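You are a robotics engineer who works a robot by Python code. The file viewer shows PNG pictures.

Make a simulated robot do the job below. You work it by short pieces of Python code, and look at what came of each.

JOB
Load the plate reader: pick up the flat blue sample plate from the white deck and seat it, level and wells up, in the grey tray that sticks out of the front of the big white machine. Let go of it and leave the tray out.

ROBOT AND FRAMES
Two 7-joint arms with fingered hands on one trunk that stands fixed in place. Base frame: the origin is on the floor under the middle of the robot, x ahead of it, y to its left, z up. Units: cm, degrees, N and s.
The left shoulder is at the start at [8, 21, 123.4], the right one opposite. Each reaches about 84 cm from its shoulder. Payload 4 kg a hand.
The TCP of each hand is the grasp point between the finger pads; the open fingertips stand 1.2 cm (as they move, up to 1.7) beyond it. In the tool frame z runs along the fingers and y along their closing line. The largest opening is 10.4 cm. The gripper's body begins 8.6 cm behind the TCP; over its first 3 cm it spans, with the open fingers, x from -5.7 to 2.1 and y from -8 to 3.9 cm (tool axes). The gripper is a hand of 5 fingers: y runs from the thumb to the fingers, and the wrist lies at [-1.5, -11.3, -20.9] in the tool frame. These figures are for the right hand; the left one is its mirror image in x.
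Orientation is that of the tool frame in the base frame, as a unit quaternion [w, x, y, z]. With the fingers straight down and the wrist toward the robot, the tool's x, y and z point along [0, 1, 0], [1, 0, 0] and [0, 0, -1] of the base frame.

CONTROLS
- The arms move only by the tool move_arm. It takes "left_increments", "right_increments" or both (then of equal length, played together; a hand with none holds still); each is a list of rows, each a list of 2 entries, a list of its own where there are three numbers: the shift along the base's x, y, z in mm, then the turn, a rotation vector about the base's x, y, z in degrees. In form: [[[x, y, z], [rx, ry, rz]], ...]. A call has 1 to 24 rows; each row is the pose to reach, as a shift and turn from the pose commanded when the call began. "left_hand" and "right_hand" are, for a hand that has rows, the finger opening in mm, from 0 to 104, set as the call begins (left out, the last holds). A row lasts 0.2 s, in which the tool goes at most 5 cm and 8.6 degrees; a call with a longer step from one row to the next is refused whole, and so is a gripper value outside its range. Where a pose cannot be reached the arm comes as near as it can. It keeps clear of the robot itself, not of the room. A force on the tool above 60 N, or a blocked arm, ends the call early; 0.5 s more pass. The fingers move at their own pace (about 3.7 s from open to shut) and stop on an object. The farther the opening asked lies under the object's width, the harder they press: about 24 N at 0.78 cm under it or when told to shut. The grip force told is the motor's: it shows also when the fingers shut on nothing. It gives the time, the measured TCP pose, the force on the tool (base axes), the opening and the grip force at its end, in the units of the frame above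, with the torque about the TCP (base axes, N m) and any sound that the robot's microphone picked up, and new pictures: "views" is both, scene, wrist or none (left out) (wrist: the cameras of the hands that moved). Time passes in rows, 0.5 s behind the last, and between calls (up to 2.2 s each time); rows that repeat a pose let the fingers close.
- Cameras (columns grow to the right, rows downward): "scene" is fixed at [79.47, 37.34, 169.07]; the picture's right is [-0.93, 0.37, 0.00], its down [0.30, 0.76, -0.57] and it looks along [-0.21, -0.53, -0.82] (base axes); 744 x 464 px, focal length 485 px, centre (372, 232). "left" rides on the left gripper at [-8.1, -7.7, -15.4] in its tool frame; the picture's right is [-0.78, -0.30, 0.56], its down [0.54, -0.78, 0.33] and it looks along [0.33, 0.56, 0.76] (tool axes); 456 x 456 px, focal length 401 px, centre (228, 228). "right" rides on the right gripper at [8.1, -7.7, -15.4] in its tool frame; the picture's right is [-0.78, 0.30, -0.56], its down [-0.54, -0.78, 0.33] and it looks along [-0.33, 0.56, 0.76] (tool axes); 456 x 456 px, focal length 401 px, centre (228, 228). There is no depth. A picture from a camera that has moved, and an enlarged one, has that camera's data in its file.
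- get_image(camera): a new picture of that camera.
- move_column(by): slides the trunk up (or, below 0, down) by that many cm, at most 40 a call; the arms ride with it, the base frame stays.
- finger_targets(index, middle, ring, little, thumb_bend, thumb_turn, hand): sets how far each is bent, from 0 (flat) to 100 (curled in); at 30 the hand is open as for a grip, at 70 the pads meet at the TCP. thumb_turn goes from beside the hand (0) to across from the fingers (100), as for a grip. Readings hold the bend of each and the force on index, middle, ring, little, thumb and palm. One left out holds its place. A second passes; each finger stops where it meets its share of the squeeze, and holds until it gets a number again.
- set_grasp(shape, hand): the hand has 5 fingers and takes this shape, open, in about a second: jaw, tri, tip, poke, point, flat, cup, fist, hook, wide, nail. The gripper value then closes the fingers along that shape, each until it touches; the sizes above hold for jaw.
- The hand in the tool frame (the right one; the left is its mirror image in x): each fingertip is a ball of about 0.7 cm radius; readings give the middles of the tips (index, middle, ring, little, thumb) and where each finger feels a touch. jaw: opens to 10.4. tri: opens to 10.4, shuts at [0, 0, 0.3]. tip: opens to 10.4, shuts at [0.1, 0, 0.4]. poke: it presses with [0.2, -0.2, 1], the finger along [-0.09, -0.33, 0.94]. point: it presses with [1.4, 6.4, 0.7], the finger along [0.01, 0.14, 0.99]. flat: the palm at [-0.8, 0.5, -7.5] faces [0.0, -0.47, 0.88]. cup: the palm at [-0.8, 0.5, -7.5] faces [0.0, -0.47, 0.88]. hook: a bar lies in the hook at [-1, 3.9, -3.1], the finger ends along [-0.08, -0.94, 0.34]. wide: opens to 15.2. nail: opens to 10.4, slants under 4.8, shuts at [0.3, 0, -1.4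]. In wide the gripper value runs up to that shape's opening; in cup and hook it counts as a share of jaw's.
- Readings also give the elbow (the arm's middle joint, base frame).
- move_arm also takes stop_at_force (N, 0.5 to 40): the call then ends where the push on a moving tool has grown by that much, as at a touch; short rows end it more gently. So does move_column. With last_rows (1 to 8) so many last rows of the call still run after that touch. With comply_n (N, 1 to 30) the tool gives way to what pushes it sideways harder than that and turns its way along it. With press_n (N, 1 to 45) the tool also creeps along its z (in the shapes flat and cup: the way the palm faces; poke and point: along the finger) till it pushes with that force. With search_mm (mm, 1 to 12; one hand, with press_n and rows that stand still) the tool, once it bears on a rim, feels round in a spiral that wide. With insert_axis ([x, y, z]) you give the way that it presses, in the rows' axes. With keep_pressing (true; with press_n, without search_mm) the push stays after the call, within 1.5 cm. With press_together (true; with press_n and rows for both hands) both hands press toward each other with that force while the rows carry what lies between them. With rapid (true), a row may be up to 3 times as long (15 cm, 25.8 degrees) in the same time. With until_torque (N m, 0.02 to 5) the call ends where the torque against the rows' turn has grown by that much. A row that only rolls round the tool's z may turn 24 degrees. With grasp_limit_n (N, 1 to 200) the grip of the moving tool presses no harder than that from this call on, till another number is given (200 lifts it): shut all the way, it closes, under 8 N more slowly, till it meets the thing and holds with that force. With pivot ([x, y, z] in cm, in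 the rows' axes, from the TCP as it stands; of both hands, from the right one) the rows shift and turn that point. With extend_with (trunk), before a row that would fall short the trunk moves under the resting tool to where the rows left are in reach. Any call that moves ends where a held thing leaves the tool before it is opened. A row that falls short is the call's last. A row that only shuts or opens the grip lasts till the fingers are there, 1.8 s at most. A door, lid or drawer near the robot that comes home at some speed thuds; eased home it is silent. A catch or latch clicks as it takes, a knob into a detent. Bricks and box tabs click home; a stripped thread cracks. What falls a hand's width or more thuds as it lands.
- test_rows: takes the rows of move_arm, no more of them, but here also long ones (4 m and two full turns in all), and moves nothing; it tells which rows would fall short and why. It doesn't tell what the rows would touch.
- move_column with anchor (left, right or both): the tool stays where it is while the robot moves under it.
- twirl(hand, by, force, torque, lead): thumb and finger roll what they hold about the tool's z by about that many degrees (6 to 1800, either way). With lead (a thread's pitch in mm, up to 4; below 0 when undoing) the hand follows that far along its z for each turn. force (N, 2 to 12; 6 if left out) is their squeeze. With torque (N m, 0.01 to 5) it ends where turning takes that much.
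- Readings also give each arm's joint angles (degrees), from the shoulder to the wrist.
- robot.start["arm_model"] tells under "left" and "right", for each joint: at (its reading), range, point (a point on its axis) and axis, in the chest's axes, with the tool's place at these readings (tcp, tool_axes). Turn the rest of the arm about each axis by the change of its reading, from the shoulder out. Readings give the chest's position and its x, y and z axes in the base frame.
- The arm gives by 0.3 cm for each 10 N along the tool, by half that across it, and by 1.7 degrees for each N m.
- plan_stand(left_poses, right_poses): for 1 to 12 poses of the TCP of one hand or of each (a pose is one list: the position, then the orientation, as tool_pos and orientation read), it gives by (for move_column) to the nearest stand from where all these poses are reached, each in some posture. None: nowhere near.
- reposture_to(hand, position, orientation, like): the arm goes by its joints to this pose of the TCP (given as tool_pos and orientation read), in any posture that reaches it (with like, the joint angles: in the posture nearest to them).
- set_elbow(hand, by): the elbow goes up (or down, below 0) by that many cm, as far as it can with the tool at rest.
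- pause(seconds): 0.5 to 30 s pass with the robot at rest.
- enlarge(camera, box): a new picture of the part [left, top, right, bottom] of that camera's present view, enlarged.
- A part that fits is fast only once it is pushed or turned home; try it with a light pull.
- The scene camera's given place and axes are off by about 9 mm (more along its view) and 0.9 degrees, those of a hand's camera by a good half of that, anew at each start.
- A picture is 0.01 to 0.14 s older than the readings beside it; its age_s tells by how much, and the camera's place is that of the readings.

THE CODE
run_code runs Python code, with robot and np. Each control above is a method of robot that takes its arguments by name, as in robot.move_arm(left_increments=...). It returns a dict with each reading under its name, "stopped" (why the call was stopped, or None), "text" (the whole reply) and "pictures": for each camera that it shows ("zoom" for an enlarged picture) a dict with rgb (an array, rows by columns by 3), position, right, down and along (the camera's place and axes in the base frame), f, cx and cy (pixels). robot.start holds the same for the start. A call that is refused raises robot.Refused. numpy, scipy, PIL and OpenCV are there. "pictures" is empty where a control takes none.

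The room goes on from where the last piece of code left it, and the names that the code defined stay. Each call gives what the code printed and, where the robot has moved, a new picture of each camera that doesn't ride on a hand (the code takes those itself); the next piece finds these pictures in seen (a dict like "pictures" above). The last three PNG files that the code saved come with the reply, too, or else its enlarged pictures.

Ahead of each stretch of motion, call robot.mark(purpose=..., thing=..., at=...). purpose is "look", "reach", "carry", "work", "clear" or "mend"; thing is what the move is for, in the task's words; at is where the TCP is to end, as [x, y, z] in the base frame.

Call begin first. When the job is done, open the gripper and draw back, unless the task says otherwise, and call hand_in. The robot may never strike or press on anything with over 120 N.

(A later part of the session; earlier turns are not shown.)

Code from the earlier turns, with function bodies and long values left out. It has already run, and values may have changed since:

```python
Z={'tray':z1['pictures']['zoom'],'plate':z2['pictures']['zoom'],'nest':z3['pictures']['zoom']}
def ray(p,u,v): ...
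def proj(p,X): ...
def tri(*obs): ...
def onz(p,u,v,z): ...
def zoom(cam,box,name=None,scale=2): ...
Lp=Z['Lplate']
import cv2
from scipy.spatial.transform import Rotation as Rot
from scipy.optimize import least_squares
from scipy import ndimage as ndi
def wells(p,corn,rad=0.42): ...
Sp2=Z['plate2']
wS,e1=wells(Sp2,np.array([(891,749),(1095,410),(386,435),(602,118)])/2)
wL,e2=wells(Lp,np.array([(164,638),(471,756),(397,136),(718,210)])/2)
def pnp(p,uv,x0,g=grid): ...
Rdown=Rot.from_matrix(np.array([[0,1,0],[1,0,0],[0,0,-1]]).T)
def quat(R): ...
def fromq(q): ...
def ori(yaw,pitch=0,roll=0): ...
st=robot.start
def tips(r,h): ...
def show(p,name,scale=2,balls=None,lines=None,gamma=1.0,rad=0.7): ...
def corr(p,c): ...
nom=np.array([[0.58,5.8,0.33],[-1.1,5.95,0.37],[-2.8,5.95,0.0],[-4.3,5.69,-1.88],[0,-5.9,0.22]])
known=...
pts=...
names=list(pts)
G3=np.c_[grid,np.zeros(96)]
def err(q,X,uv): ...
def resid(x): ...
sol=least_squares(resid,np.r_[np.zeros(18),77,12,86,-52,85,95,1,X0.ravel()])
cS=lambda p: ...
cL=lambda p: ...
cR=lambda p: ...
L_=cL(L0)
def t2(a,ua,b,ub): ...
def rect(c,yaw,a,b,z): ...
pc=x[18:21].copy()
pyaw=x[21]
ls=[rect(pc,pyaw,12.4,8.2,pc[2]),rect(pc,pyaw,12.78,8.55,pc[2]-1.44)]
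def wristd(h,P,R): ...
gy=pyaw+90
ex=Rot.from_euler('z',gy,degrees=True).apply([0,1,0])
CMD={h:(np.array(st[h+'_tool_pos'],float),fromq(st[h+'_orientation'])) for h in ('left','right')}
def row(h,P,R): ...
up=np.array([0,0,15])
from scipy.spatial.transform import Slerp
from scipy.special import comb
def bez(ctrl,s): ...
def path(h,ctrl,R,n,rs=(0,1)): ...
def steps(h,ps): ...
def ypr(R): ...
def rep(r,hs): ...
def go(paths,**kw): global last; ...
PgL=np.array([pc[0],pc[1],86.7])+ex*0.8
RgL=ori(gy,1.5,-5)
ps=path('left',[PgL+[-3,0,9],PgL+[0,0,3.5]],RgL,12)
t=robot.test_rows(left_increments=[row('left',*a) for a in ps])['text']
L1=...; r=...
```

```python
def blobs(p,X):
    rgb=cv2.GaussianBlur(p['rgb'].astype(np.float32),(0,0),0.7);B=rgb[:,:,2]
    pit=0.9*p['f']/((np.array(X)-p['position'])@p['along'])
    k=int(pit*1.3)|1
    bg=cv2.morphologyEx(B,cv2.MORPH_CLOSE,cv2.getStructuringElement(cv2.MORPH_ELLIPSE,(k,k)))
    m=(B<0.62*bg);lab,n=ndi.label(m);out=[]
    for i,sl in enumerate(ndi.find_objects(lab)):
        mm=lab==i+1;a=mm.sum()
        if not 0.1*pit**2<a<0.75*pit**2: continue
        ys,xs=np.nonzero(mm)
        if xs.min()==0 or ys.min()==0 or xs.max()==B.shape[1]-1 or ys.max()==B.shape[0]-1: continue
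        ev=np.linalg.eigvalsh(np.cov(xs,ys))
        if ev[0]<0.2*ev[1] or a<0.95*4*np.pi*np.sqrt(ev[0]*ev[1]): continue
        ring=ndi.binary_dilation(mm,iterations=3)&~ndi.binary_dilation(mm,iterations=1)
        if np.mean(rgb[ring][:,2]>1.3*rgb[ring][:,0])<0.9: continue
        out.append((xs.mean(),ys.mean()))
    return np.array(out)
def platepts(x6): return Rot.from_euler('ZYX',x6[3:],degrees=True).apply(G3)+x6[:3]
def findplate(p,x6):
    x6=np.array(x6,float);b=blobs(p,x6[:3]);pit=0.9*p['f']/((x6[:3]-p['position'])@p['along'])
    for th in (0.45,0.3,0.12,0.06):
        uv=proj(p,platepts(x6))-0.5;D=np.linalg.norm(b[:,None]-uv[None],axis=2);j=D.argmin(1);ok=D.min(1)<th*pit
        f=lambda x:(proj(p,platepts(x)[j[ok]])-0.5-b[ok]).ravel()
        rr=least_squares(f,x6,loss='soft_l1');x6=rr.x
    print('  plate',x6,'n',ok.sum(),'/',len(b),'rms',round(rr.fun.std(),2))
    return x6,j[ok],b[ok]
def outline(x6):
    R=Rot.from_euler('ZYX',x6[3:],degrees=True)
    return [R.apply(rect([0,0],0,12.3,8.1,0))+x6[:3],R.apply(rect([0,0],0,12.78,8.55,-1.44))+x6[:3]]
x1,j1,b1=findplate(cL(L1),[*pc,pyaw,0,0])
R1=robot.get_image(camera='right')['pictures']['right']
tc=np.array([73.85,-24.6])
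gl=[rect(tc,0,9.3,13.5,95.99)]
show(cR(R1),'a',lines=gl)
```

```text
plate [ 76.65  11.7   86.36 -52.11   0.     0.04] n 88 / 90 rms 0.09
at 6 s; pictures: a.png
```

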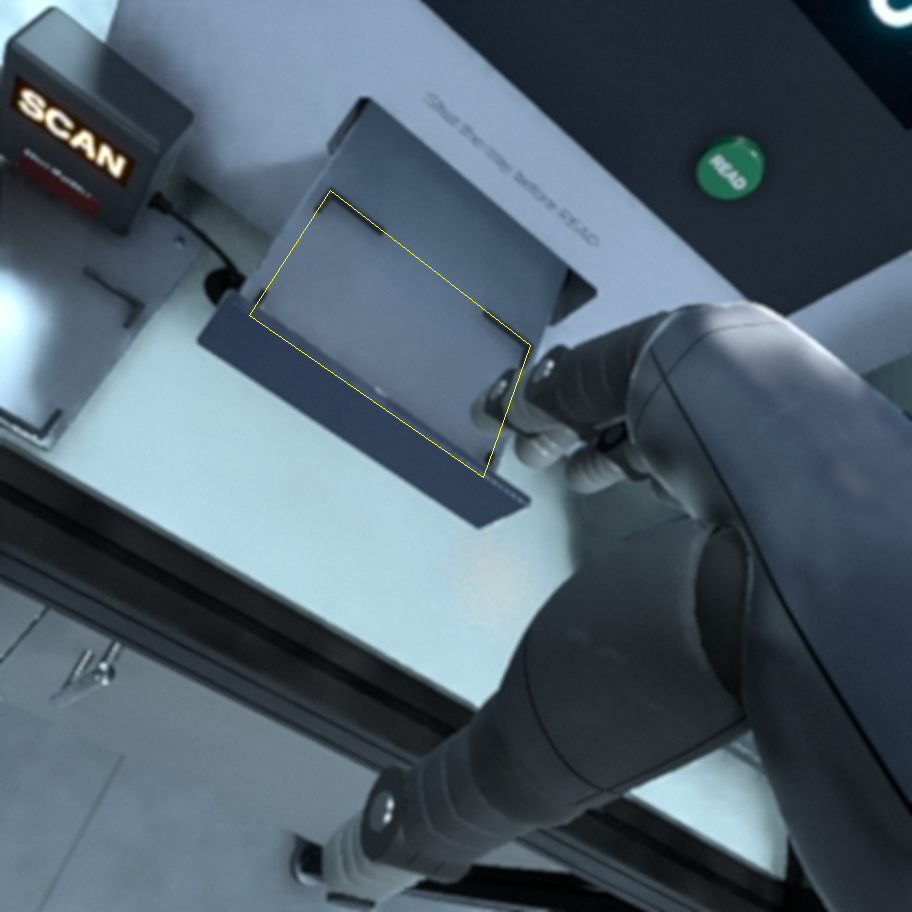

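```python
PgL=np.array([76.65,11.7,86.52])+ex*0.8-[0.05,0.07,0];RgL=ori(37.85,1.2,-5)
robot.mark(purpose='reach',thing='blue sample plate',at=[float(a) for a in PgL])
r=go({'left':path('left',[PgL],RgL,6)},left_hand=98,stop_at_force=6)
if not r['stopped']:
    r=go({'left':[CMD['left']]*2},left_hand=72,grasp_limit_n=12,views='wrist');print(r['text'])
    L2=r['pictures']['left'];r2=r;print(tips(r,'left'))
    x2,_,_=findplate(cL(L2),x1)
    show(cL(L2),'a',lines=outline(x2),balls=tips(r,'left'),gamma=0.8)
```

```text
stopped None clock 7.6 chest [0.38, 0.04, 110.56] {}
left cmd [76.11 12.26 86.52] [37.85  1.2  -5.  ] meas [76.01, 12.44, 86.65] [37.9   1.29 -4.99]
{'wrist_force': [-0.4, 0.3, 0.2], 'torque': [0.0, 0.02, -0.01], 'finger_gap': 9.76, 'gripper_force': 0.1, 'shape': 'jaw', 'bend': [33.0, 32.0, 32.0, 33.0, 32.0, 97.0], 'finger forces': [0.0, 0.0, 0.1, 0.1, 0.1, 0.0], 'fingertips': [[-0.58, 5.44, 0.35], [1.09, 5.57, 0.44], [2.65, 5.74, 0.0], [4.22, 5.48, -1.83], [-0.04, -5.7, 0.27]], 'joint angles': [-15.9, 75.2, 13.2, 23.6, -39.4, -69.5, 53.1], 'elbow': [35.4, 12.74, 101.06], "joints allow a turn about the tool's z of": [80.0, -10.0]}
stopped None clock 9.1 chest [0.39, 0.04, 110.56] {}
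left cmd [76.11 12.26 86.52] [37.85  1.2  -5.  ] meas [76.01, 12.43, 86.65] [37.9   1.29 -4.99]
{'wrist_force': [-0.3, -0.3, -0.3], 'mean force': [0.11, 0.08, 0.1], 'torque': [0.01, 0.0, 0.01], 'finger_gap': 8.46, 'gripper_force': 12.4, 'shape': 'jaw', 'bend': [40.0, 41.0, 42.0, 44.0, 36.0, 99.0], 'finger forces': [3.2, 3.8, 2.0, 0.0, 9.1, 0.0], 'fingertips': [[-0.65, 4.49, 0.46], [1.14, 4.53, 0.38], [2.78, 4.39, -0.01], [4.25, 4.33, -1.33], [0.03, -4.74, 0.4]], 'touch': [[-0.66, 4.03, 0.34], [1.05, 3.93, 0.38], [2.74, 3.92, 0.03], None, [0.02, -4.13, 0.19]], 'joint angles': [-15.9, 75.2, 13.2, 23.6, -39.4, -69.6, 53.1], 'elbow': [35.4, 12.74, 101.06], "joints allow a turn about the tool's z of": [80.0, -10.0]}
clock: 9.1
left_tool_pos: [76.01, 12.43, 86.65]
left_orientation: [0.044, 0.439, 0.897, -0.009]
left_wrist_force: [-0.3, -0.3, -0.3]
left_mean force: [0.11, 0.08, 0.1]
left_torque: [0.01, 0.0, 0.01]
left_finger_gap: 8.46
left_gripper_force: 12.4
left_shape: jaw
left_bend: [40.0, 41.0, 42.0, 44.0, 36.0, 99.0]
left_finger forces: [3.2, 3.8, 2.0, 0.0, 9.1, 0.0]
left_fingertips: [[-0.65, 4.49, 0.46], [1.14, 4.53, 0.38], [2.78, 4.39, -0.01], [4.25, 4.33, -1.33], [0.03, -4.74, 0.4]]
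left_touch: [[-0.66, 4.03, 0.34], [1.05, 3.93, 0.38], [2.74, 3.92, 0.03], -, [0.02, -4.13, 0.19]]
left_joint angles: [-15.9, 75.2, 13.2, 23.6, -39.4, -69.6, 53.1]
left_elbow: [35.4, 12.74, 101.06]
right_tool_pos: [55.71, -24.86, 109.95]
right_orientation: [-0.001, 0.707, 0.708, 0.0]
right_wrist_force: [0.3, 0.1, -0.4]
right_mean force: [0.03, 0.02, -0.02]
right_torque: [0.01, -0.02, 0.0]
right_finger_gap: 10.36
right_gripper_force: 0.0
right_shape: jaw
right_bend: [30.0, 30.0, 30.0, 30.0, 30.0, 97.0]
right_finger forces: [0.0, 0.0, 0.0, 0.0, 0.0, 0.1]
right_fingertips: [[0.59, 5.77, 0.33], [-1.09, 5.97, 0.36], [-2.85, 5.92, 0.01], [-4.29, 5.65, -1.87], [0.02, -5.85, 0.22]]
right_joint angles: [32.1, 83.7, -31.5, 84.6, 46.0, -113.8, 22.0]
right_elbow: [32.87, -37.4, 105.61]
left joints allow a turn about the tool's z of: [80.0, -10.0]
trunk travel left (down, up): [-47.9, 36.1]
chest position: [0.39, 0.04, 110.56]
chest axes: [[1.0, 0.0, -0.0036], [0.0, 1.0, 0.0008], [0.0036, -0.0008, 1.0]]
[[79.98 14.65 86.35]
 [78.91 16.09 86.27]
 [77.78 17.32 86.52]
 [76.74 18.51 87.7 ]
 [72.28  9.52 86.14]]
  plate [ 76.31  11.61  86.64 -50.23  -0.17  -0.46] n 71 / 72 rms 0.13
at 9 s; pictures: scene, a.png
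```

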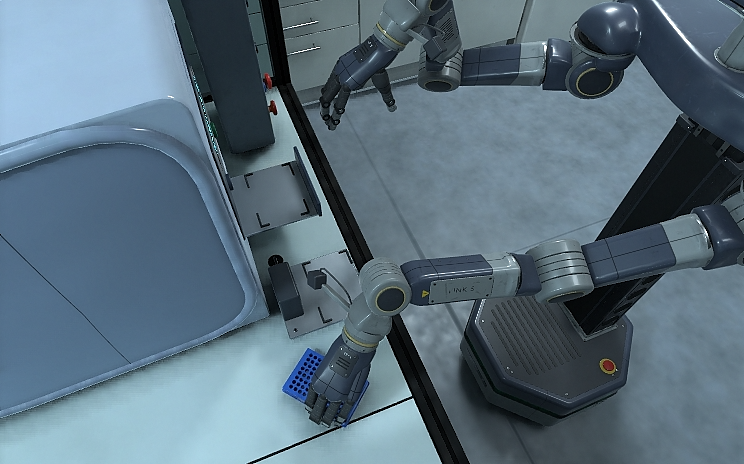

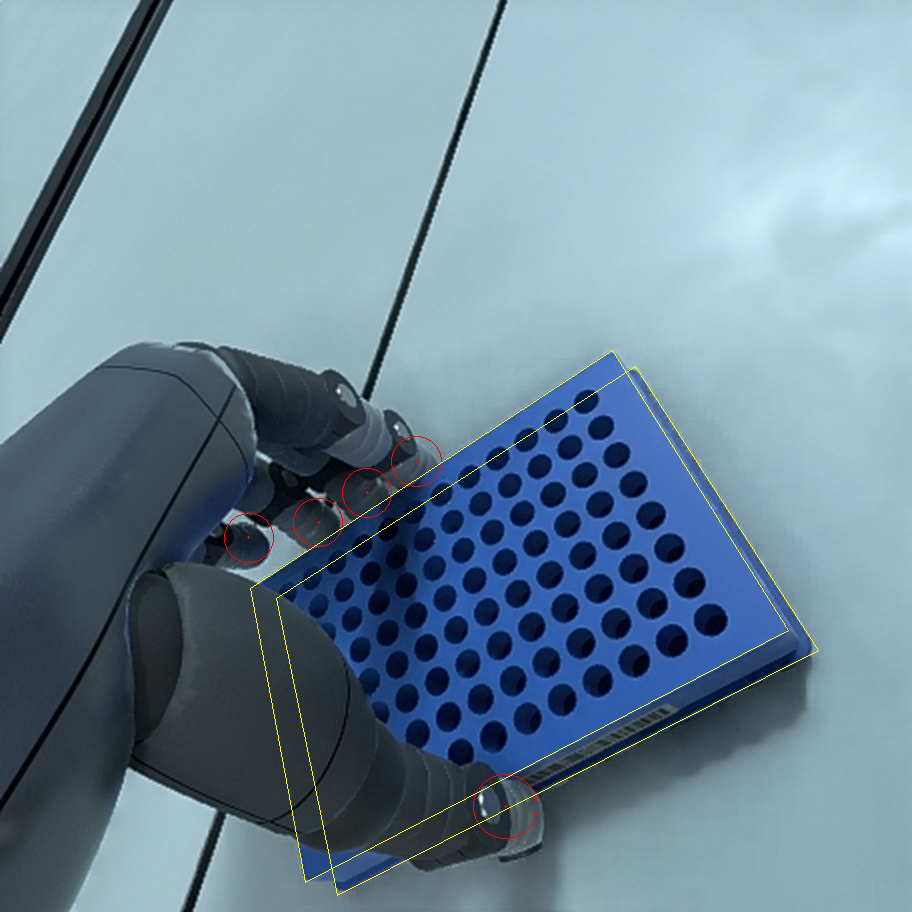

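```python
dR=Rot.from_euler('z',-30,degrees=True)
tgt=np.array([69.6,9.4,x2[2]-0.22])
Pm=tgt+dR.apply(CMD['left'][0]-x2[:3]);Rm=dR*CMD['left'][1]
robot.mark(purpose='carry',thing='blue sample plate',at=[float(a) for a in Pm])
ps=path('left',[CMD['left'][0]+[0,0,1.8],Pm+[0,0,2.0],Pm],Rm,12,rs=(0.08,0.92))
print(steps('left',ps));t=robot.test_rows(left_increments=[row('left',*a) for a in ps])['text'];print(t)
if t.startswith('every'):
    r=go({'left':ps},views='wrist');L3=r['pictures']['left'];r3=r
    x3,_,_=findplate(cL(L3),[*tgt,x2[3]-30,0,0])
    show(cL(L3),'a',lines=outline(x3),balls=tips(r,'left'),gamma=0.8)
```

```text
(np.float64(1.2294562301452705), np.float64(4.422949735449742))
every row is in reach
left fingertips at the last pose, as now bent (base frame): [[74.3, 10.2, 86.0], [74.1, 11.9, 86.0], [73.7, 13.6, 86.2], [73.4, 15.2, 87.4], [65.1, 9.6, 85.9]]
stopped None clock 11.9 chest [0.34, 0.02, 110.41] {}
left cmd [69.75 10.06 86.3 ] [ 7.85  1.2  -5.  ] meas [69.72, 10.11, 86.51] [ 8.01  1.45 -4.81]
{'wrist_force': [0.6, 0.2, 0.9], 'torque': [0.06, -0.08, -0.03], 'finger_gap': 8.25, 'gripper_force': 11.9, 'shape': 'jaw', 'bend': [40.0, 41.0, 42.0, 44.0, 37.0, 99.0], 'finger forces': [3.2, 4.0, 2.5, 0.0, 9.3, 0.1], 'fingertips': [[-0.65, 4.49, 0.46], [1.14, 4.53, 0.38], [2.72, 4.37, 0.03], [4.25, 4.33, -1.33], [0.03, -4.68, 0.36]], 'touch': [[-0.54, 3.99, 0.19], [1.09, 3.89, 0.42], [2.7, 3.81, 0.05], None, [0.12, -4.21, 0.21]], 'joint angles': [-20.0, 57.7, 19.2, 59.6, -20.2, -75.9, 11.3], 'elbow': [30.84, 12.13, 93.05], "joints allow a turn about the tool's z of": [80.0, -60.0]}
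  plate [ 69.59   9.31  86.45 -80.75  -0.21  -0.47] n 78 / 80 rms 0.15
at 12 s; pictures: scene, a.png
```

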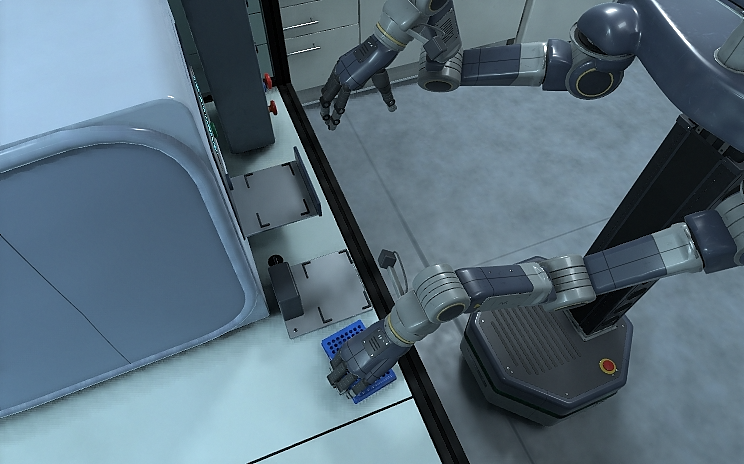

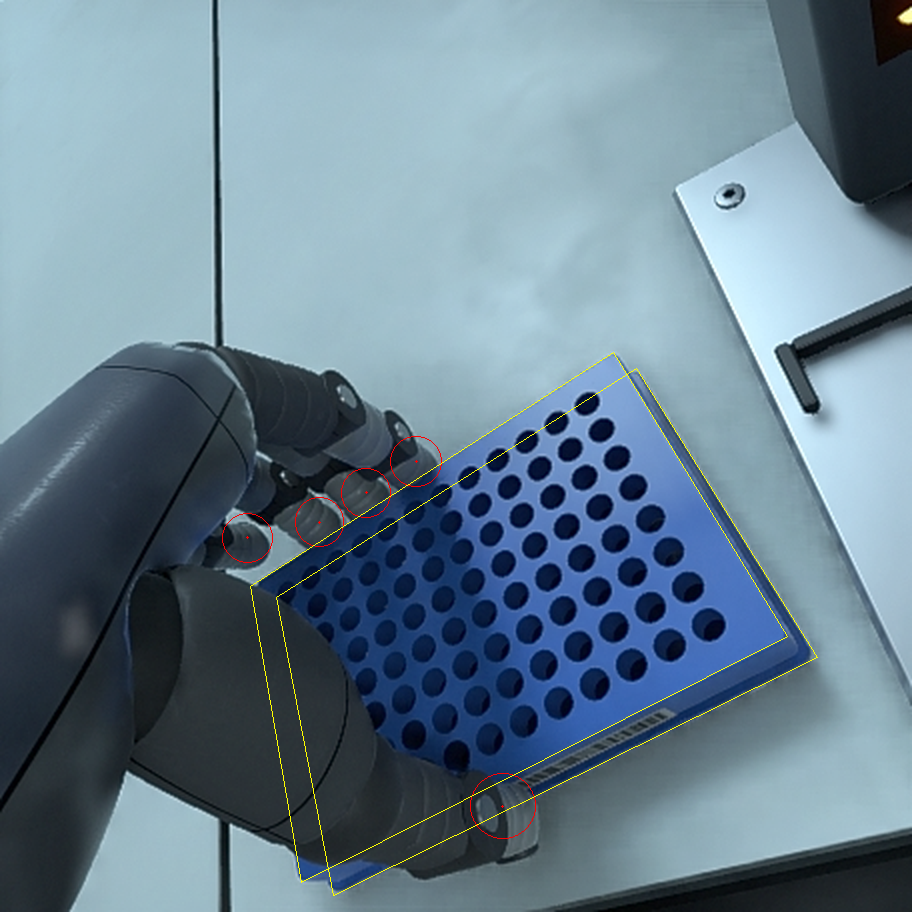

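```python
PL=np.array([56,37,102.]);PgR=np.array([69.59,9.31,86.25])+Rot.from_euler('z',9.25,degrees=True).apply([0,0.5,0]);RgR=ori(9.25,0.5,2)
print(onz(L_,290/2,850/2,85),onz(L_,180/2,910/2,85))
robot.mark(purpose='clear',thing='blue sample plate',at=[float(a) for a in PL])
r=go({'left':[CMD['left']]},left_hand=98)
P0=CMD['left'][0]
pl=path('left',[P0+[0,0,9],P0+[-2,4,14],PL],ori(0),14)+[(PL,ori(0))]*6
pr=path('right',[[58,-12,108],PgR+[-2,-3,14],PgR+[0,0,3.5]],RgR,20)
print(steps('left',pl),steps('right',pr),min(b[0][1]-a[0][1] for a,b in zip(pr,pl)))
t=robot.test_rows(left_increments=[row('left',*a) for a in pl],right_increments=[row('right',*a) for a in pr])['text'];print(t)
if t.startswith('every') and r['left_finger_gap']>9.2:
    robot.mark(purpose='reach',thing='blue sample plate',at=[float(a) for a in PgR])
    r=go({'left':pl,'right':pr},right_hand=98,views='wrist');R4=r['pictures']['right'];r4=r
    x4,_,_=findplate(cR(R4),x3)
    show(cR(R4),'a',lines=outline(x4),balls=tips(r,'right'),gamma=0.8)
```

```text
[63.   47.41 85.  ] [62.87 59.37 85.  ]
stopped None clock 13.6 chest [0.36, 0.02, 110.41] {}
left cmd [69.75 10.06 86.3 ] [ 7.85  1.2  -5.  ] meas [69.7, 10.21, 86.43] [ 7.69  1.38 -4.88]
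{'wrist_force': [-0.4, 0.7, -0.7], 'mean force': [0.16, 0.05, 0.22], 'torque': [-0.01, 0.0, 0.01], 'finger_gap': 9.5, 'gripper_force': 0.1, 'shape': 'jaw', 'bend': [32.0, 33.0, 32.0, 33.0, 35.0, 98.0], 'finger forces': [0.0, 0.1, 0.0, 0.0, 0.1, 0.1], 'fingertips': [[-0.59, 5.52, 0.4], [1.01, 5.57, 0.37], [2.84, 5.65, -0.01], [4.32, 5.38, -1.71], [-0.02, -5.75, 0.12]], 'joint angles': [-19.8, 57.8, 19.2, 59.3, -19.9, -75.9, 10.7], 'elbow': [30.67, 12.17, 92.88], "joints allow a turn about the tool's z of": [80.0, -60.0]}
(np.float64(4.728116614247353), np.float64(0.9936934224368966)) (np.float64(3.6546584602583985), np.float64(0.7020524398833211)) 27.196501816719884
every row is in reach
left fingertips at the last pose, as now bent (base frame): [[61.5, 36.6, 101.7], [61.6, 38.3, 101.7], [61.7, 40.0, 102.1], [61.4, 41.5, 103.8], [50.3, 37.2, 101.9]]
right fingertips at the last pose, as now bent (base frame): [[75.1, 11.5, 89.5], [75.5, 9.8, 89.4], [75.7, 8.1, 89.7], [75.8, 6.5, 91.6], [63.6, 9.0, 89.5]]
stopped None clock 18.7 chest [0.36, 0.1, 110.53] {}
left cmd [ 56.  37. 102.] [ 0. -0.  0.] meas [55.96, 37.15, 102.08] [ 0.   -0.    0.16]
{'wrist_force': [-0.6, 0.0, -0.2], 'torque': [-0.04, 0.0, 0.01], 'finger_gap': 9.5, 'gripper_force': 0.1, 'shape': 'jaw', 'bend': [32.0, 33.0, 32.0, 33.0, 35.0, 98.0], 'finger forces': [0.0, 0.1, 0.0, 0.0, 0.0, 0.0], 'fingertips': [[-0.59, 5.52, 0.4], [1.01, 5.57, 0.37], [2.84, 5.65, -0.01], [4.32, 5.38, -1.71], [-0.02, -5.75, 0.12]], 'joint angles': [8.8, 69.2, 24.5, 83.5, -8.9, -115.0, -31.7], 'elbow': [35.22, 24.42, 98.13], "joints allow a turn about the tool's z of": [90.0, -130.0]}
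right cmd [69.51  9.8  89.75] [9.25 0.5  2.  ] meas [69.55, 9.82, 89.68] [9.07 0.49 2.07]
{'wrist_force': [0.9, -0.1, -0.8], 'torque': [-0.03, -0.02, -0.01], 'finger_gap': 9.76, 'gripper_force': 0.0, 'shape': 'jaw', 'bend': [33.0, 32.0, 32.0, 33.0, 32.0, 97.0], 'finger forces': [0.0, 0.0, 0.0, 0.0, 0.0, 0.1], 'fingertips': [[0.6, 5.56, 0.39], [-1.09, 5.6, 0.46], [-2.69, 5.56, 0.06], [-4.29, 5.52, -1.8], [0.04, -5.69, 0.35]], 'joint angles': [-14.9, 81.9, -58.7, 30.9, 39.4, -65.6, 35.7], 'elbow': [37.17, -14.77, 105.42], "joints allow a turn about the tool's z of": [30.0, -50.0]}
  plate [ 69.49   9.1   86.69 -80.89  -0.1   -0.27] n 68 / 70 rms 0.11
at 19 s; pictures: scene, a.png
```

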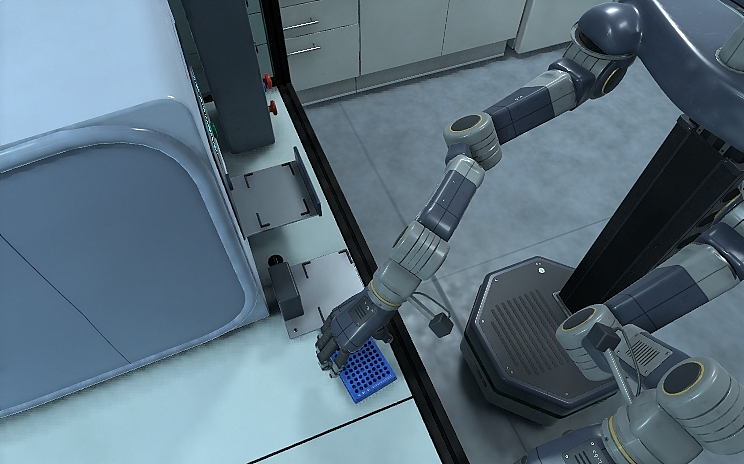

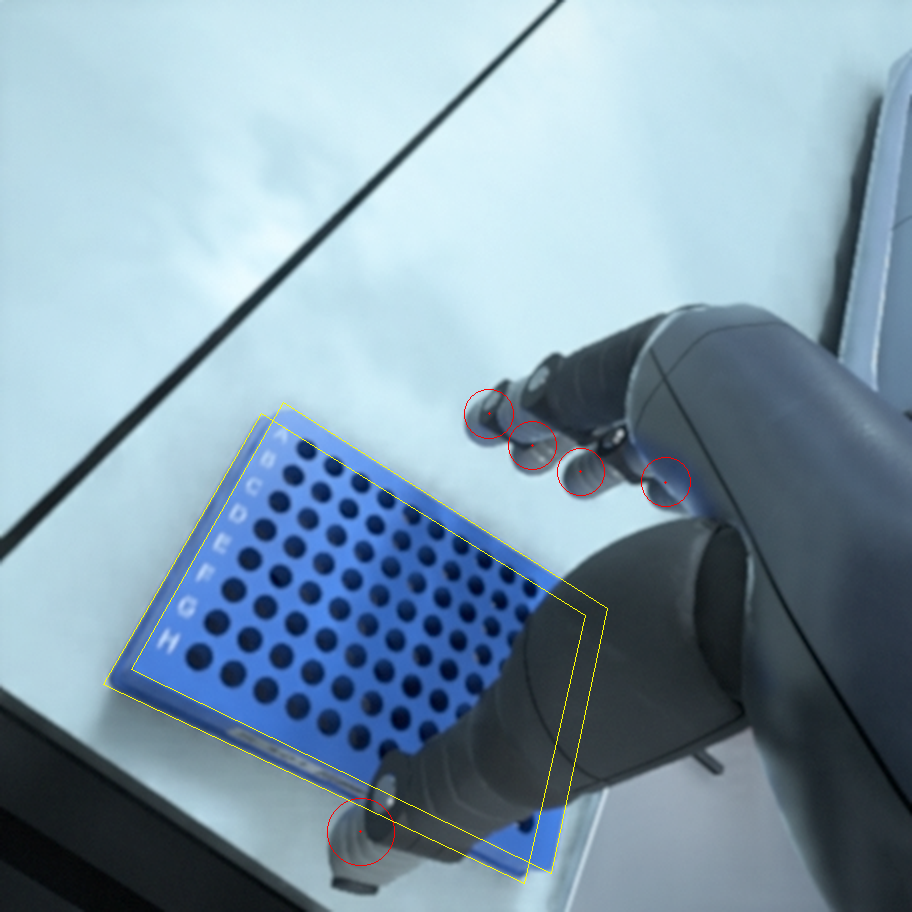

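```python
S4=zoom('scene',[315,325,405,410]);xs4,jS4,bS4=findplate(cS(S4),x3)
_,jR4,bR4=findplate(cR(R4),x4)
def resid2(y):
    x=y[:len(sol.x)];e=y[len(sol.x):];p2=e[:4];N=e[4:].reshape(-1,6)
    C={'S':x[0:6],'L':x[6:12],'R':x[12:18]};pl=x[18:22];zn,zt,sc=x[22:25];X=x[25:].reshape(-1,3)
    Cw={'S':C['S'],'L':C['L']+N[0],'R':C['R']+N[1]}
    r=[C['S']/[.6,.6,1.0,.6,.6,.6],C['L']/[.35,.35,.55,.35,.35,.35],C['R']/[.35,.35,.55,.35,.35,.35],[(sc-1)/0.0005],N/[.06,.06,.06,.1,.1,.1]]
    for c,k,P,uv,s,sg in known: r.append(err(corr(Z[k],C[c]),P,np.array(uv)/s)/(sg*1.5))
    for n,P in zip(names,X):
        for c,k,u,v in pts[n]: r.append(err(corr(Z[k],Cw[c]),P,np.array([u,v])/2)/0.03)
        if n[:2]=='n_': r.append([(P[2]-zn)/0.01])
        if n[:2]=='t_': r.append([(P[2]-zt)/0.01])
    Wd=platepts(np.r_[pl,0,0]);W2=platepts(np.r_[p2,0,0])
    r.append([(p2[2]-pl[2])/0.005])
    r.append((proj(corr(Sp2,C['S']),Wd)-wS-0.5).ravel()/0.15);r.append((proj(corr(Lp,Cw['L']),Wd)-wL-0.5).ravel()/0.15)
    r.append((proj(corr(L1,C['L']+N[2]),Wd[j1])-b1-0.5).ravel()/0.25)
    r.append((proj(corr(R4,C['R']+N[3]),W2[jR4])-bR4-0.5).ravel()/0.25)
    r.append((proj(corr(S4,C['S']),W2[jS4])-bS4-0.5).ravel()/0.25)
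    return np.concatenate([np.ravel(a) for a in r])
sol2=least_squares(resid2,np.r_[sol.x,x3[:4],np.zeros(24)]);y=sol2.x
CAL={'S':y[0:6],'L':y[6:12],'R':y[12:18]};print(CAL,2*sol2.cost,y[18:25]);e=y[len(sol.x):];print(e[:4]);print(e[4:].reshape(-1,6))
for n,P in zip(names,y[25:len(sol.x)].reshape(-1,3)):
    if n[0]=='t':print(n,P)
x4,_,_=findplate(cR(R4),x4)
```

```text
plate [ 69.58   9.2   86.54 -80.84  -0.04  -0.14] n 55 / 57 rms 0.11
  plate [ 69.49   9.1   86.69 -80.89  -0.1   -0.27] n 68 / 70 rms 0.11
{'S': array([ 0.56,  0.3 , -1.15, -0.25,  0.48, -0.09]), 'L': array([ 0.56, -0.4 , -1.13, -0.08,  0.  ,  0.11]), 'R': array([ 0.11,  0.18, -0.69,  0.26, -0.03, -0.18])} 127.7507941694702 [ 76.67  11.68  86.51 -52.    85.9   96.01   1.  ]
[ 69.57   9.12  86.51 -80.8 ]
[[ 0.04 -0.01  0.05  0.04  0.02  0.04]
 [ 0.02  0.02 -0.04 -0.05 -0.02 -0.03]
 [-0.05 -0.05 -0.06  0.01 -0.04 -0.02]
 [-0.05  0.    0.04  0.05 -0.03  0.02]]
t_fLc [ 78.51 -17.88  96.01]
t_fLs [ 76.97 -17.88  96.01]
t_fLl [ 78.5  -21.07  96.02]
t_fRl [ 78.48 -28.14  96.01]
t_fRc [ 78.52 -31.38  96.01]
t_fRs [ 76.99 -31.33  96.02]
t_nRs [ 70.73 -31.36  96.01]
t_nLs [ 70.73 -17.89  96.01]
  plate [ 69.56   9.07  86.59 -80.83  -0.06  -0.13] n 68 / 70 rms 0.11
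at 19 s; pictures: 080_zoom.png
```

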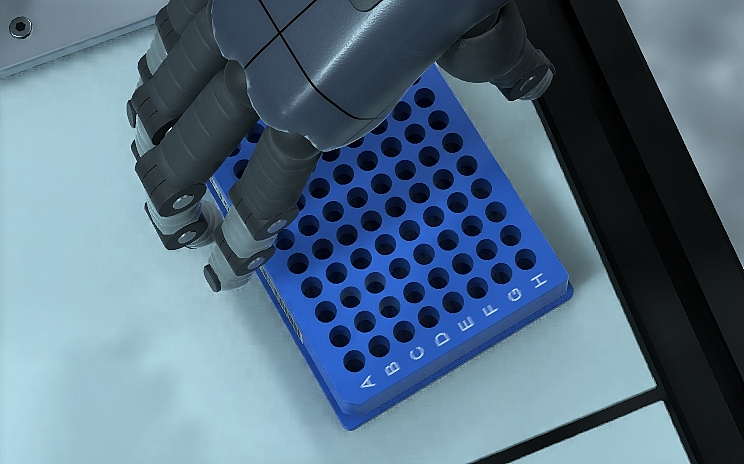

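```python
PgR=np.array([69.57,9.12,86.42])+Rot.from_euler('z',9.2,degrees=True).apply([0.08,0.5,0]);RgR=ori(9.6,0.3,2)
robot.mark(purpose='reach',thing='blue sample plate',at=[float(a) for a in PgR])
r=go({'right':path('right',[PgR],RgR,6)},stop_at_force=6)
if not r['stopped']:
    r=go({'right':[CMD['right']]*2},right_hand=72,grasp_limit_n=14,views='wrist')
    R5=r['pictures']['right'];r5=r;print(tips(r,'right'))
    x5,_,_=findplate(cR(R5),x4)
    show(cR(R5),'a',lines=outline(x5),balls=tips(r,'right'),gamma=0.8)
    S5=zoom('scene',[315,325,405,410]);xs5,_,_=findplate(cS(S5),x5);show(cS(S5),'b',lines=outline(xs5),balls=tips(r,'right'),gamma=0.7)
```

```text
stopped None clock 20.6 chest [0.44, 0.16, 110.58] {}
right cmd [69.57  9.63 86.42] [9.6 0.3 2. ] meas [69.44, 9.83, 86.3] [9.65 0.25 2.01]
{'wrist_force': [-0.3, 0.0, -1.0], 'torque': [-0.04, -0.03, 0.0], 'finger_gap': 9.76, 'gripper_force': 0.1, 'shape': 'jaw', 'bend': [33.0, 32.0, 32.0, 33.0, 32.0, 97.0], 'finger forces': [0.0, 0.0, 0.0, 0.0, 0.0, 0.0], 'fingertips': [[0.6, 5.56, 0.39], [-1.09, 5.6, 0.46], [-2.69, 5.56, 0.06], [-4.29, 5.52, -1.8], [0.04, -5.69, 0.35]], 'joint angles': [-14.5, 79.4, -61.4, 30.6, 40.5, -62.1, 36.3], 'elbow': [36.79, -15.22, 104.12], "joints allow a turn about the tool's z of": [30.0, -40.0]}
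stopped None clock 21.7 chest [0.44, 0.17, 110.59] {}
right cmd [69.57  9.63 86.42] [9.6 0.3 2. ] meas [69.44, 9.83, 86.28] [9.65 0.25 2.01]
{'wrist_force': [0.4, 0.3, 0.3], 'mean force': [0.08, 0.27, -0.25], 'torque': [0.0, 0.03, 0.0], 'finger_gap': 8.37, 'gripper_force': 13.7, 'shape': 'jaw', 'bend': [39.0, 39.0, 40.0, 42.0, 38.0, 98.0], 'finger forces': [5.4, 2.8, 2.4, 0.1, 10.4, 0.0], 'fingertips': [[0.62, 4.66, 0.43], [-1.13, 4.71, 0.41], [-2.88, 4.75, -0.05], [-4.32, 4.65, -1.38], [0.08, -4.49, 0.4]], 'touch': [[0.62, 4.19, 0.28], [-1.04, 4.2, 0.43], [-2.74, 4.08, 0.04], None, [0.09, -3.96, 0.37]], 'joint angles': [-14.5, 79.4, -61.4, 30.6, 40.5, -62.1, 36.2], 'elbow': [36.74, -15.24, 103.83], "joints allow a turn about the tool's z of": [30.0, -40.0]}
[[73.93 11.24 85.89]
 [74.27  9.52 85.85]
 [74.61  7.79 86.25]
 [74.75  6.3  87.53]
 [65.    9.17 85.86]]
  plate [ 69.61   9.02  86.73 -82.04  -0.16  -0.11] n 60 / 63 rms 0.14
  plate [ 69.53   9.14  86.49 -81.81  -0.12  -0.12] n 45 / 45 rms 0.09
at 22 s; pictures: scene, a.png, b.png
```

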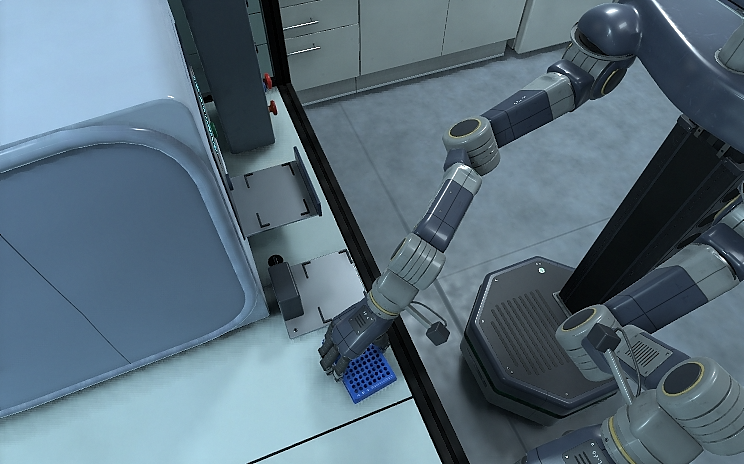

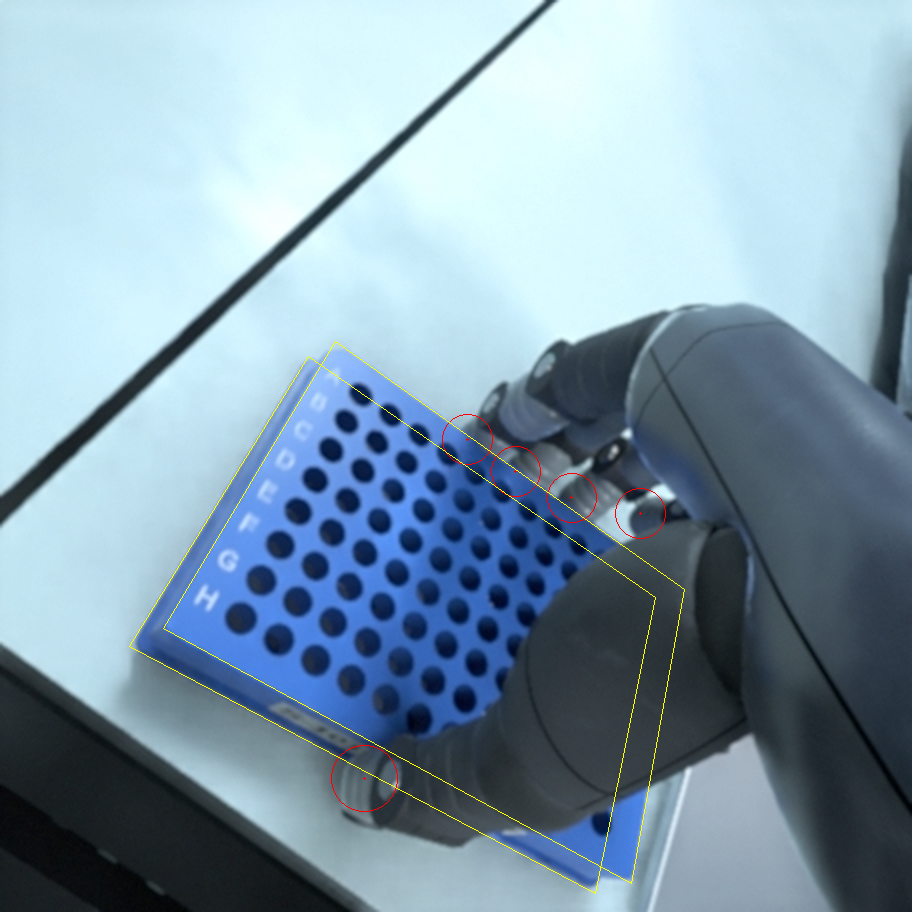

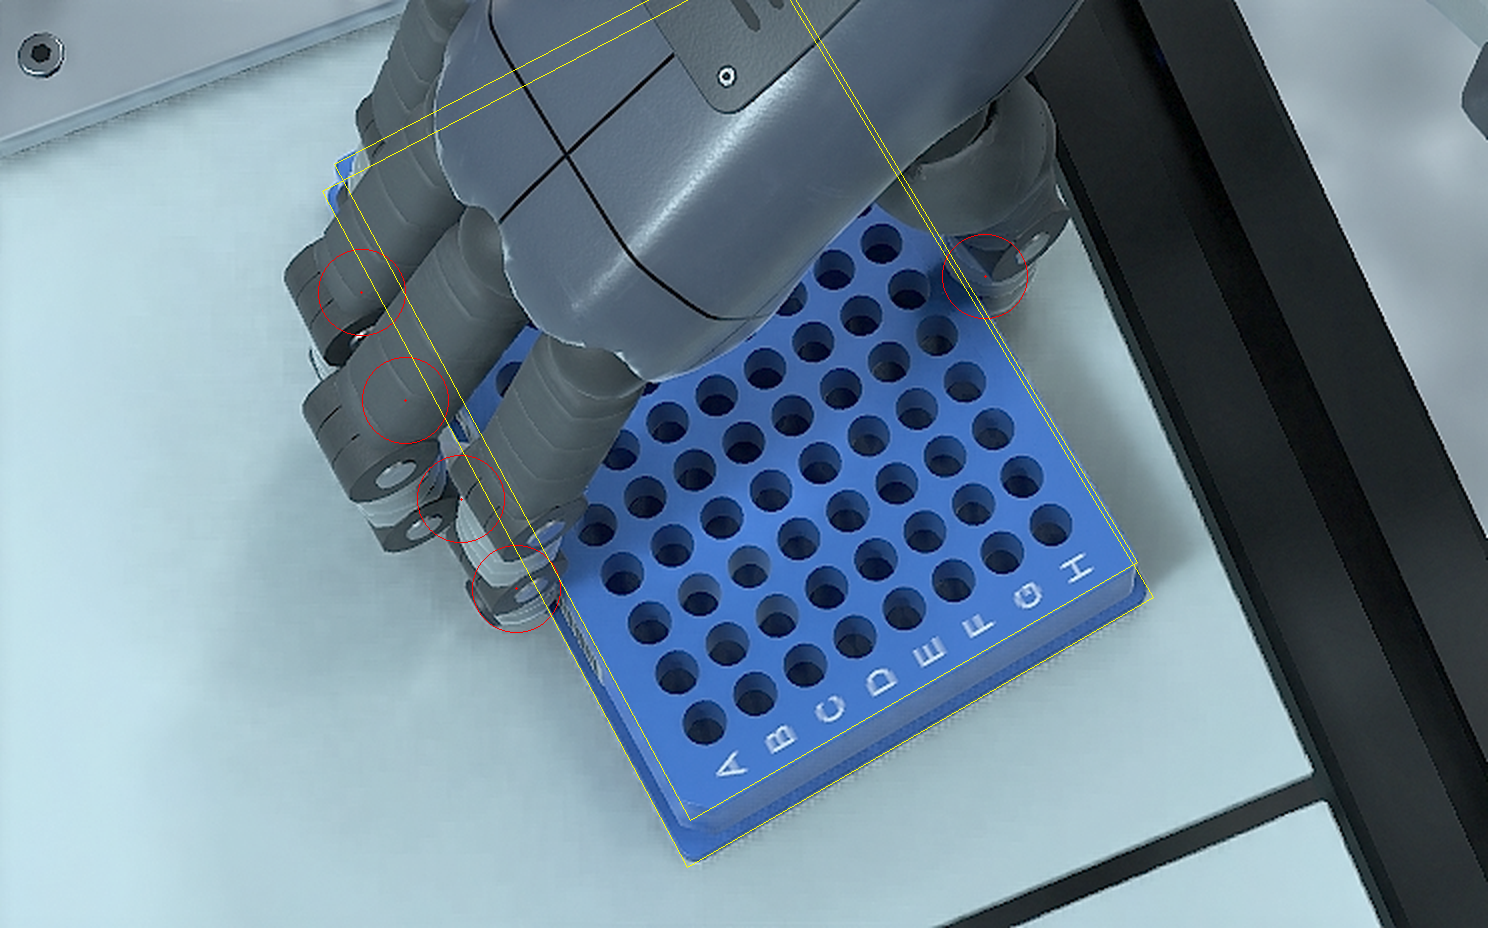

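```python
tc=np.array([73.85,-24.62])
dR=Rot.from_euler('z',-90-xs5[3],degrees=True)
tgt=np.array([*tc,101.2])
Ph=tgt+dR.apply(CMD['right'][0]-xs5[:3]);Rh=dR*CMD['right'][1];P0=CMD['right'][0]
ps=path('right',[P0+[0,0,13],[70,2,105],[71.5,-21,103.5],Ph],Rh,20,rs=(0.1,0.9))
print(steps('right',ps));print(np.array([a[0] for a in ps]))
t=robot.test_rows(right_increments=[row('right',*a) for a in ps])['text'];print(t)
if t.startswith('every'):
    robot.mark(purpose='carry',thing='blue sample plate',at=[float(a) for a in Ph-[0,0,4.15]])
    r=go({'right':ps},views='wrist');R6=r['pictures']['right'];r6=r
    x6,_,_=findplate(cR(R6),[*tgt,-90,0,0])
    gl=[rect(tc,0,9.3,13.5,96.01)]
    show(cR(R6),'a',lines=outline(x6)+gl,gamma=0.8)
    S6=zoom('scene',[215,140,330,245]);xs6,_,_=findplate(cS(S6),x6);show(cS(S6),'b',lines=outline(xs6)+gl,gamma=0.7)
```

```text
(np.float64(3.7934224478844025), np.float64(0.7653981760309884))
[[ 69.57   9.62  86.79]
 [ 69.57   9.59  87.84]
 [ 69.58   9.45  89.42]
 [ 69.6    9.1   91.35]
 [ 69.64   8.42  93.47]
 [ 69.71   7.27  95.6 ]
 [ 69.83   5.57  97.6 ]
 [ 69.99   3.26  99.36]
 [ 70.21   0.37 100.78]
 [ 70.49  -3.   101.83]
 [ 70.83  -6.68 102.5 ]
 [ 71.22 -10.44 102.83]
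 [ 71.65 -14.02 102.87]
 [ 72.1  -17.2  102.7 ]
 [ 72.56 -19.78 102.39]
 [ 73.   -21.7  102.03]
 [ 73.38 -22.97 101.68]
 [ 73.68 -23.7  101.39]
 [ 73.88 -24.05 101.2 ]
 [ 73.95 -24.14 101.13]]
every row is in reach
right fingertips at the last pose, as now bent (base frame): [[78.6, -23.3, 100.7], [78.6, -25.0, 100.7], [78.7, -26.7, 101.1], [78.6, -28.3, 102.4], [69.4, -24.0, 100.7]]
stopped None clock 26.7 chest [0.48, -0.01, 110.58] {}
right cmd [ 73.95 -24.14 101.13] [1.41 0.3  2.  ] meas [73.8, -24.05, 101.11] [1.29 0.59 2.02]
{'wrist_force': [0.4, -0.2, 0.0], 'torque': [0.01, 0.0, 0.01], 'finger_gap': 8.31, 'gripper_force': 14.2, 'shape': 'jaw', 'bend': [39.0, 39.0, 40.0, 42.0, 39.0, 99.0], 'finger forces': [5.1, 2.8, 2.6, 0.0, 10.5, 0.0], 'fingertips': [[0.62, 4.66, 0.43], [-1.13, 4.71, 0.41], [-2.74, 4.61, -0.16], [-4.32, 4.65, -1.38], [0.01, -4.52, 0.41]], 'touch': [[0.65, 4.14, 0.26], [-1.04, 4.15, 0.38], [-2.83, 4.06, 0.05], None, [0.02, -3.97, 0.39]], 'joint angles': [20.6, 90.0, -49.9, 37.9, 52.4, -75.7, 9.1], 'elbow': [35.43, -33.28, 109.11], "joints allow a turn about the tool's z of": [60.0, -30.0]}
  plate [ 73.85 -24.66 101.48 -89.74  -0.1    0.08] n 60 / 63 rms 0.24
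  plate [ 73.83 -24.69 101.31 -89.46  -0.03   0.34] n 85 / 85 rms 0.12
at 27 s; pictures: scene, a.png, b.png
```

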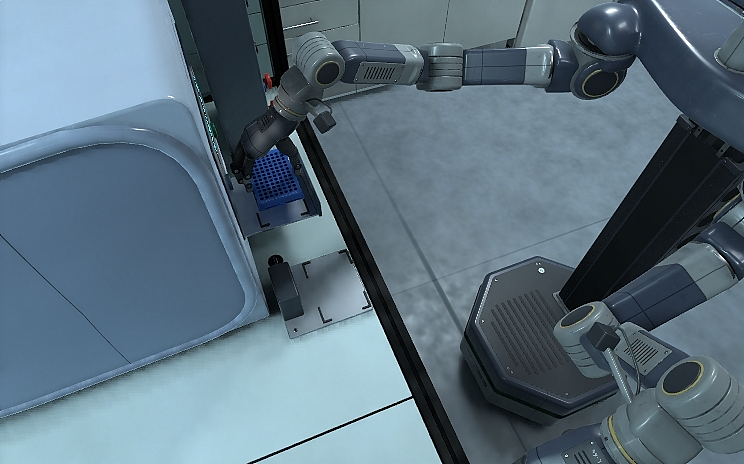

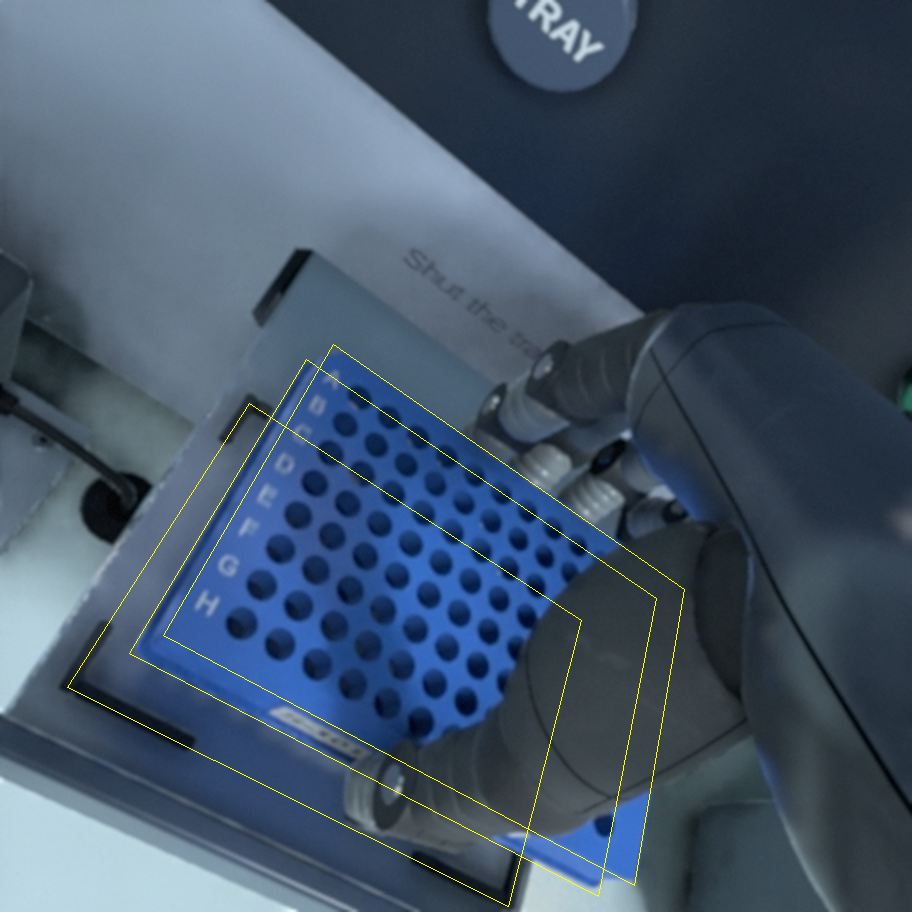

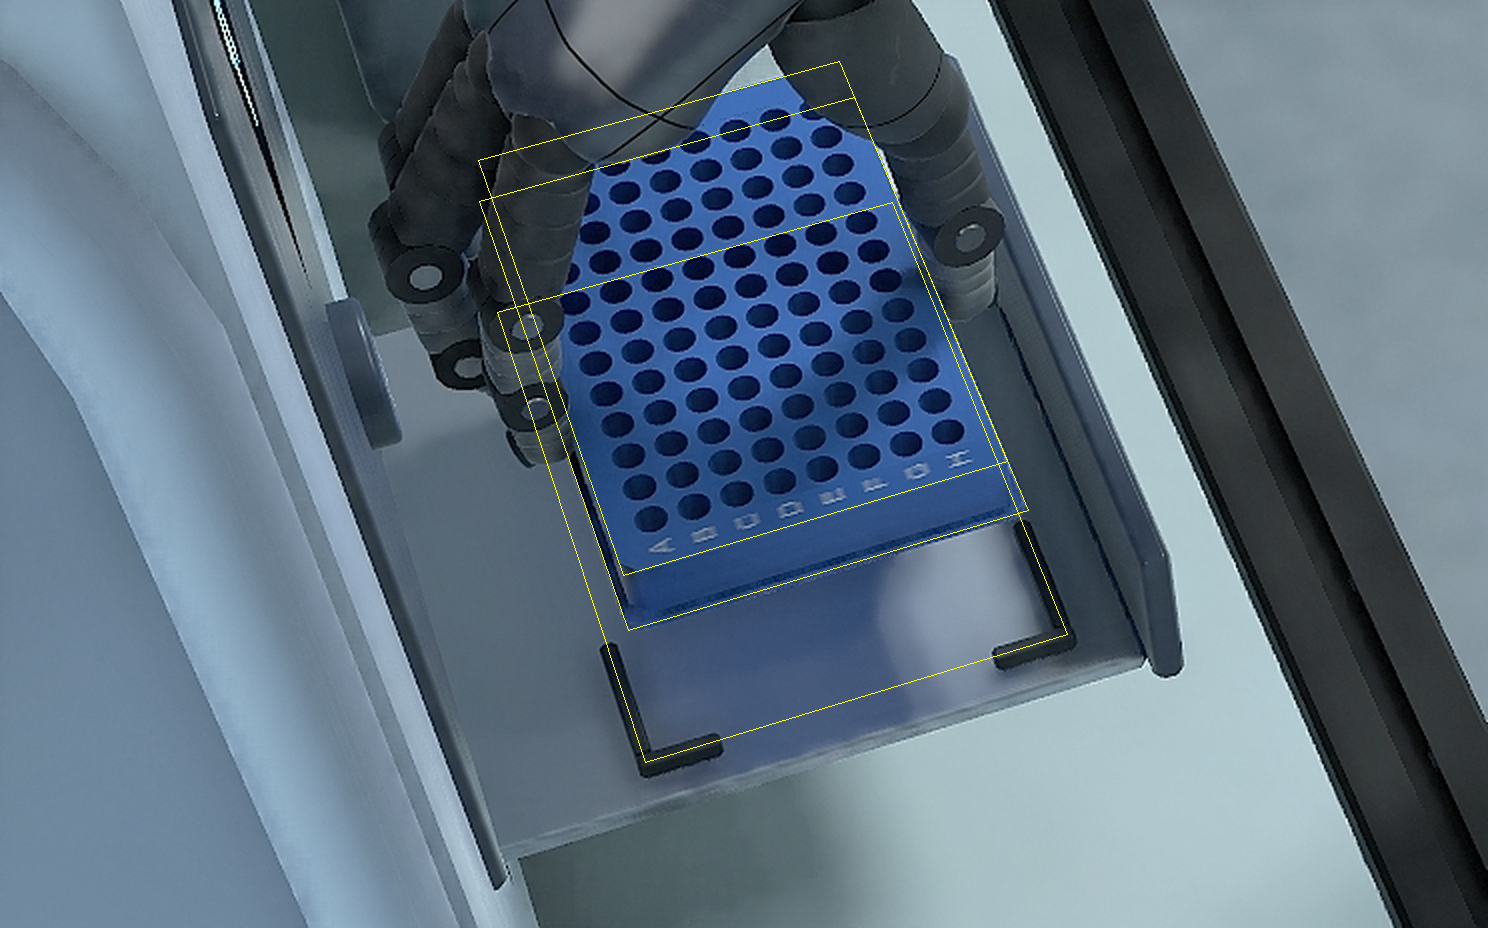

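```python
dR=Rot.from_euler('ZX',[-0.4,0],degrees=True)
Pe=CMD['right'][0]+[0.05,0.08,-4.5];Re=dR*CMD['right'][1]
robot.mark(purpose='carry',thing='blue sample plate',at=[float(a) for a in Pe])
ps=path('right',[Pe+[0,0,1.5],Pe],Re,16,rs=(0,0.5))
r=go({'right':ps},stop_at_force=3,views='wrist');R7=r['pictures']['right'];r7=r
x7,_,_=findplate(cR(R7),np.r_[x6[:3]+np.array(r['right_tool_pos'])-r6['right_tool_pos'],-90,0,0])
show(cR(R7),'a',gamma=0.8)
S7=zoom('scene',[222,143,330,243]);xs7,_,_=findplate(cS(S7),x7);show(cS(S7),'b',gamma=0.7)
```

```text
stopped stopped in row 15 (right hand): the force on the tool changed by as much as was asked; the commanded pose now lies on the row's line, as far along as the tool got clock 30.3 chest [0.48, -0.0, 110.58] {}
right cmd [ 74.   -23.9   96.92] [0.97 0.42 2.02] meas [74.0, -23.9, 96.92] [0.97 0.42 2.02]
{'wrist_force': [0.2, -0.2, 0.3], 'torque': [0.0, 0.02, 0.01], 'finger_gap': 8.21, 'gripper_force': 14.3, 'shape': 'jaw', 'bend': [39.0, 39.0, 40.0, 42.0, 39.0, 99.0], 'finger forces': [5.3, 2.9, 2.7, 0.1, 10.6, 0.1], 'fingertips': [[0.5, 4.58, 0.52], [-1.13, 4.71, 0.41], [-2.74, 4.61, -0.16], [-4.32, 4.65, -1.38], [0.01, -4.52, 0.41]], 'touch': [[0.62, 4.25, 0.24], [-1.17, 4.06, 0.42], [-2.74, 4.14, -0.05], None, [0.01, -4.0, 0.38]], 'joint angles': [21.3, 84.9, -50.5, 40.6, 50.1, -72.7, 10.6], 'elbow': [35.37, -33.17, 106.43], "joints allow a turn about the tool's z of": [60.0, -40.0]}
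  plate [ 74.02 -24.49  97.45 -90.24  -0.    -0.13] n 61 / 65 rms 0.22
  plate [ 73.97 -24.58  97.2  -89.95  -0.     0.09] n 83 / 83 rms 0.1
at 30 s; pictures: scene, a.png, b.png
```

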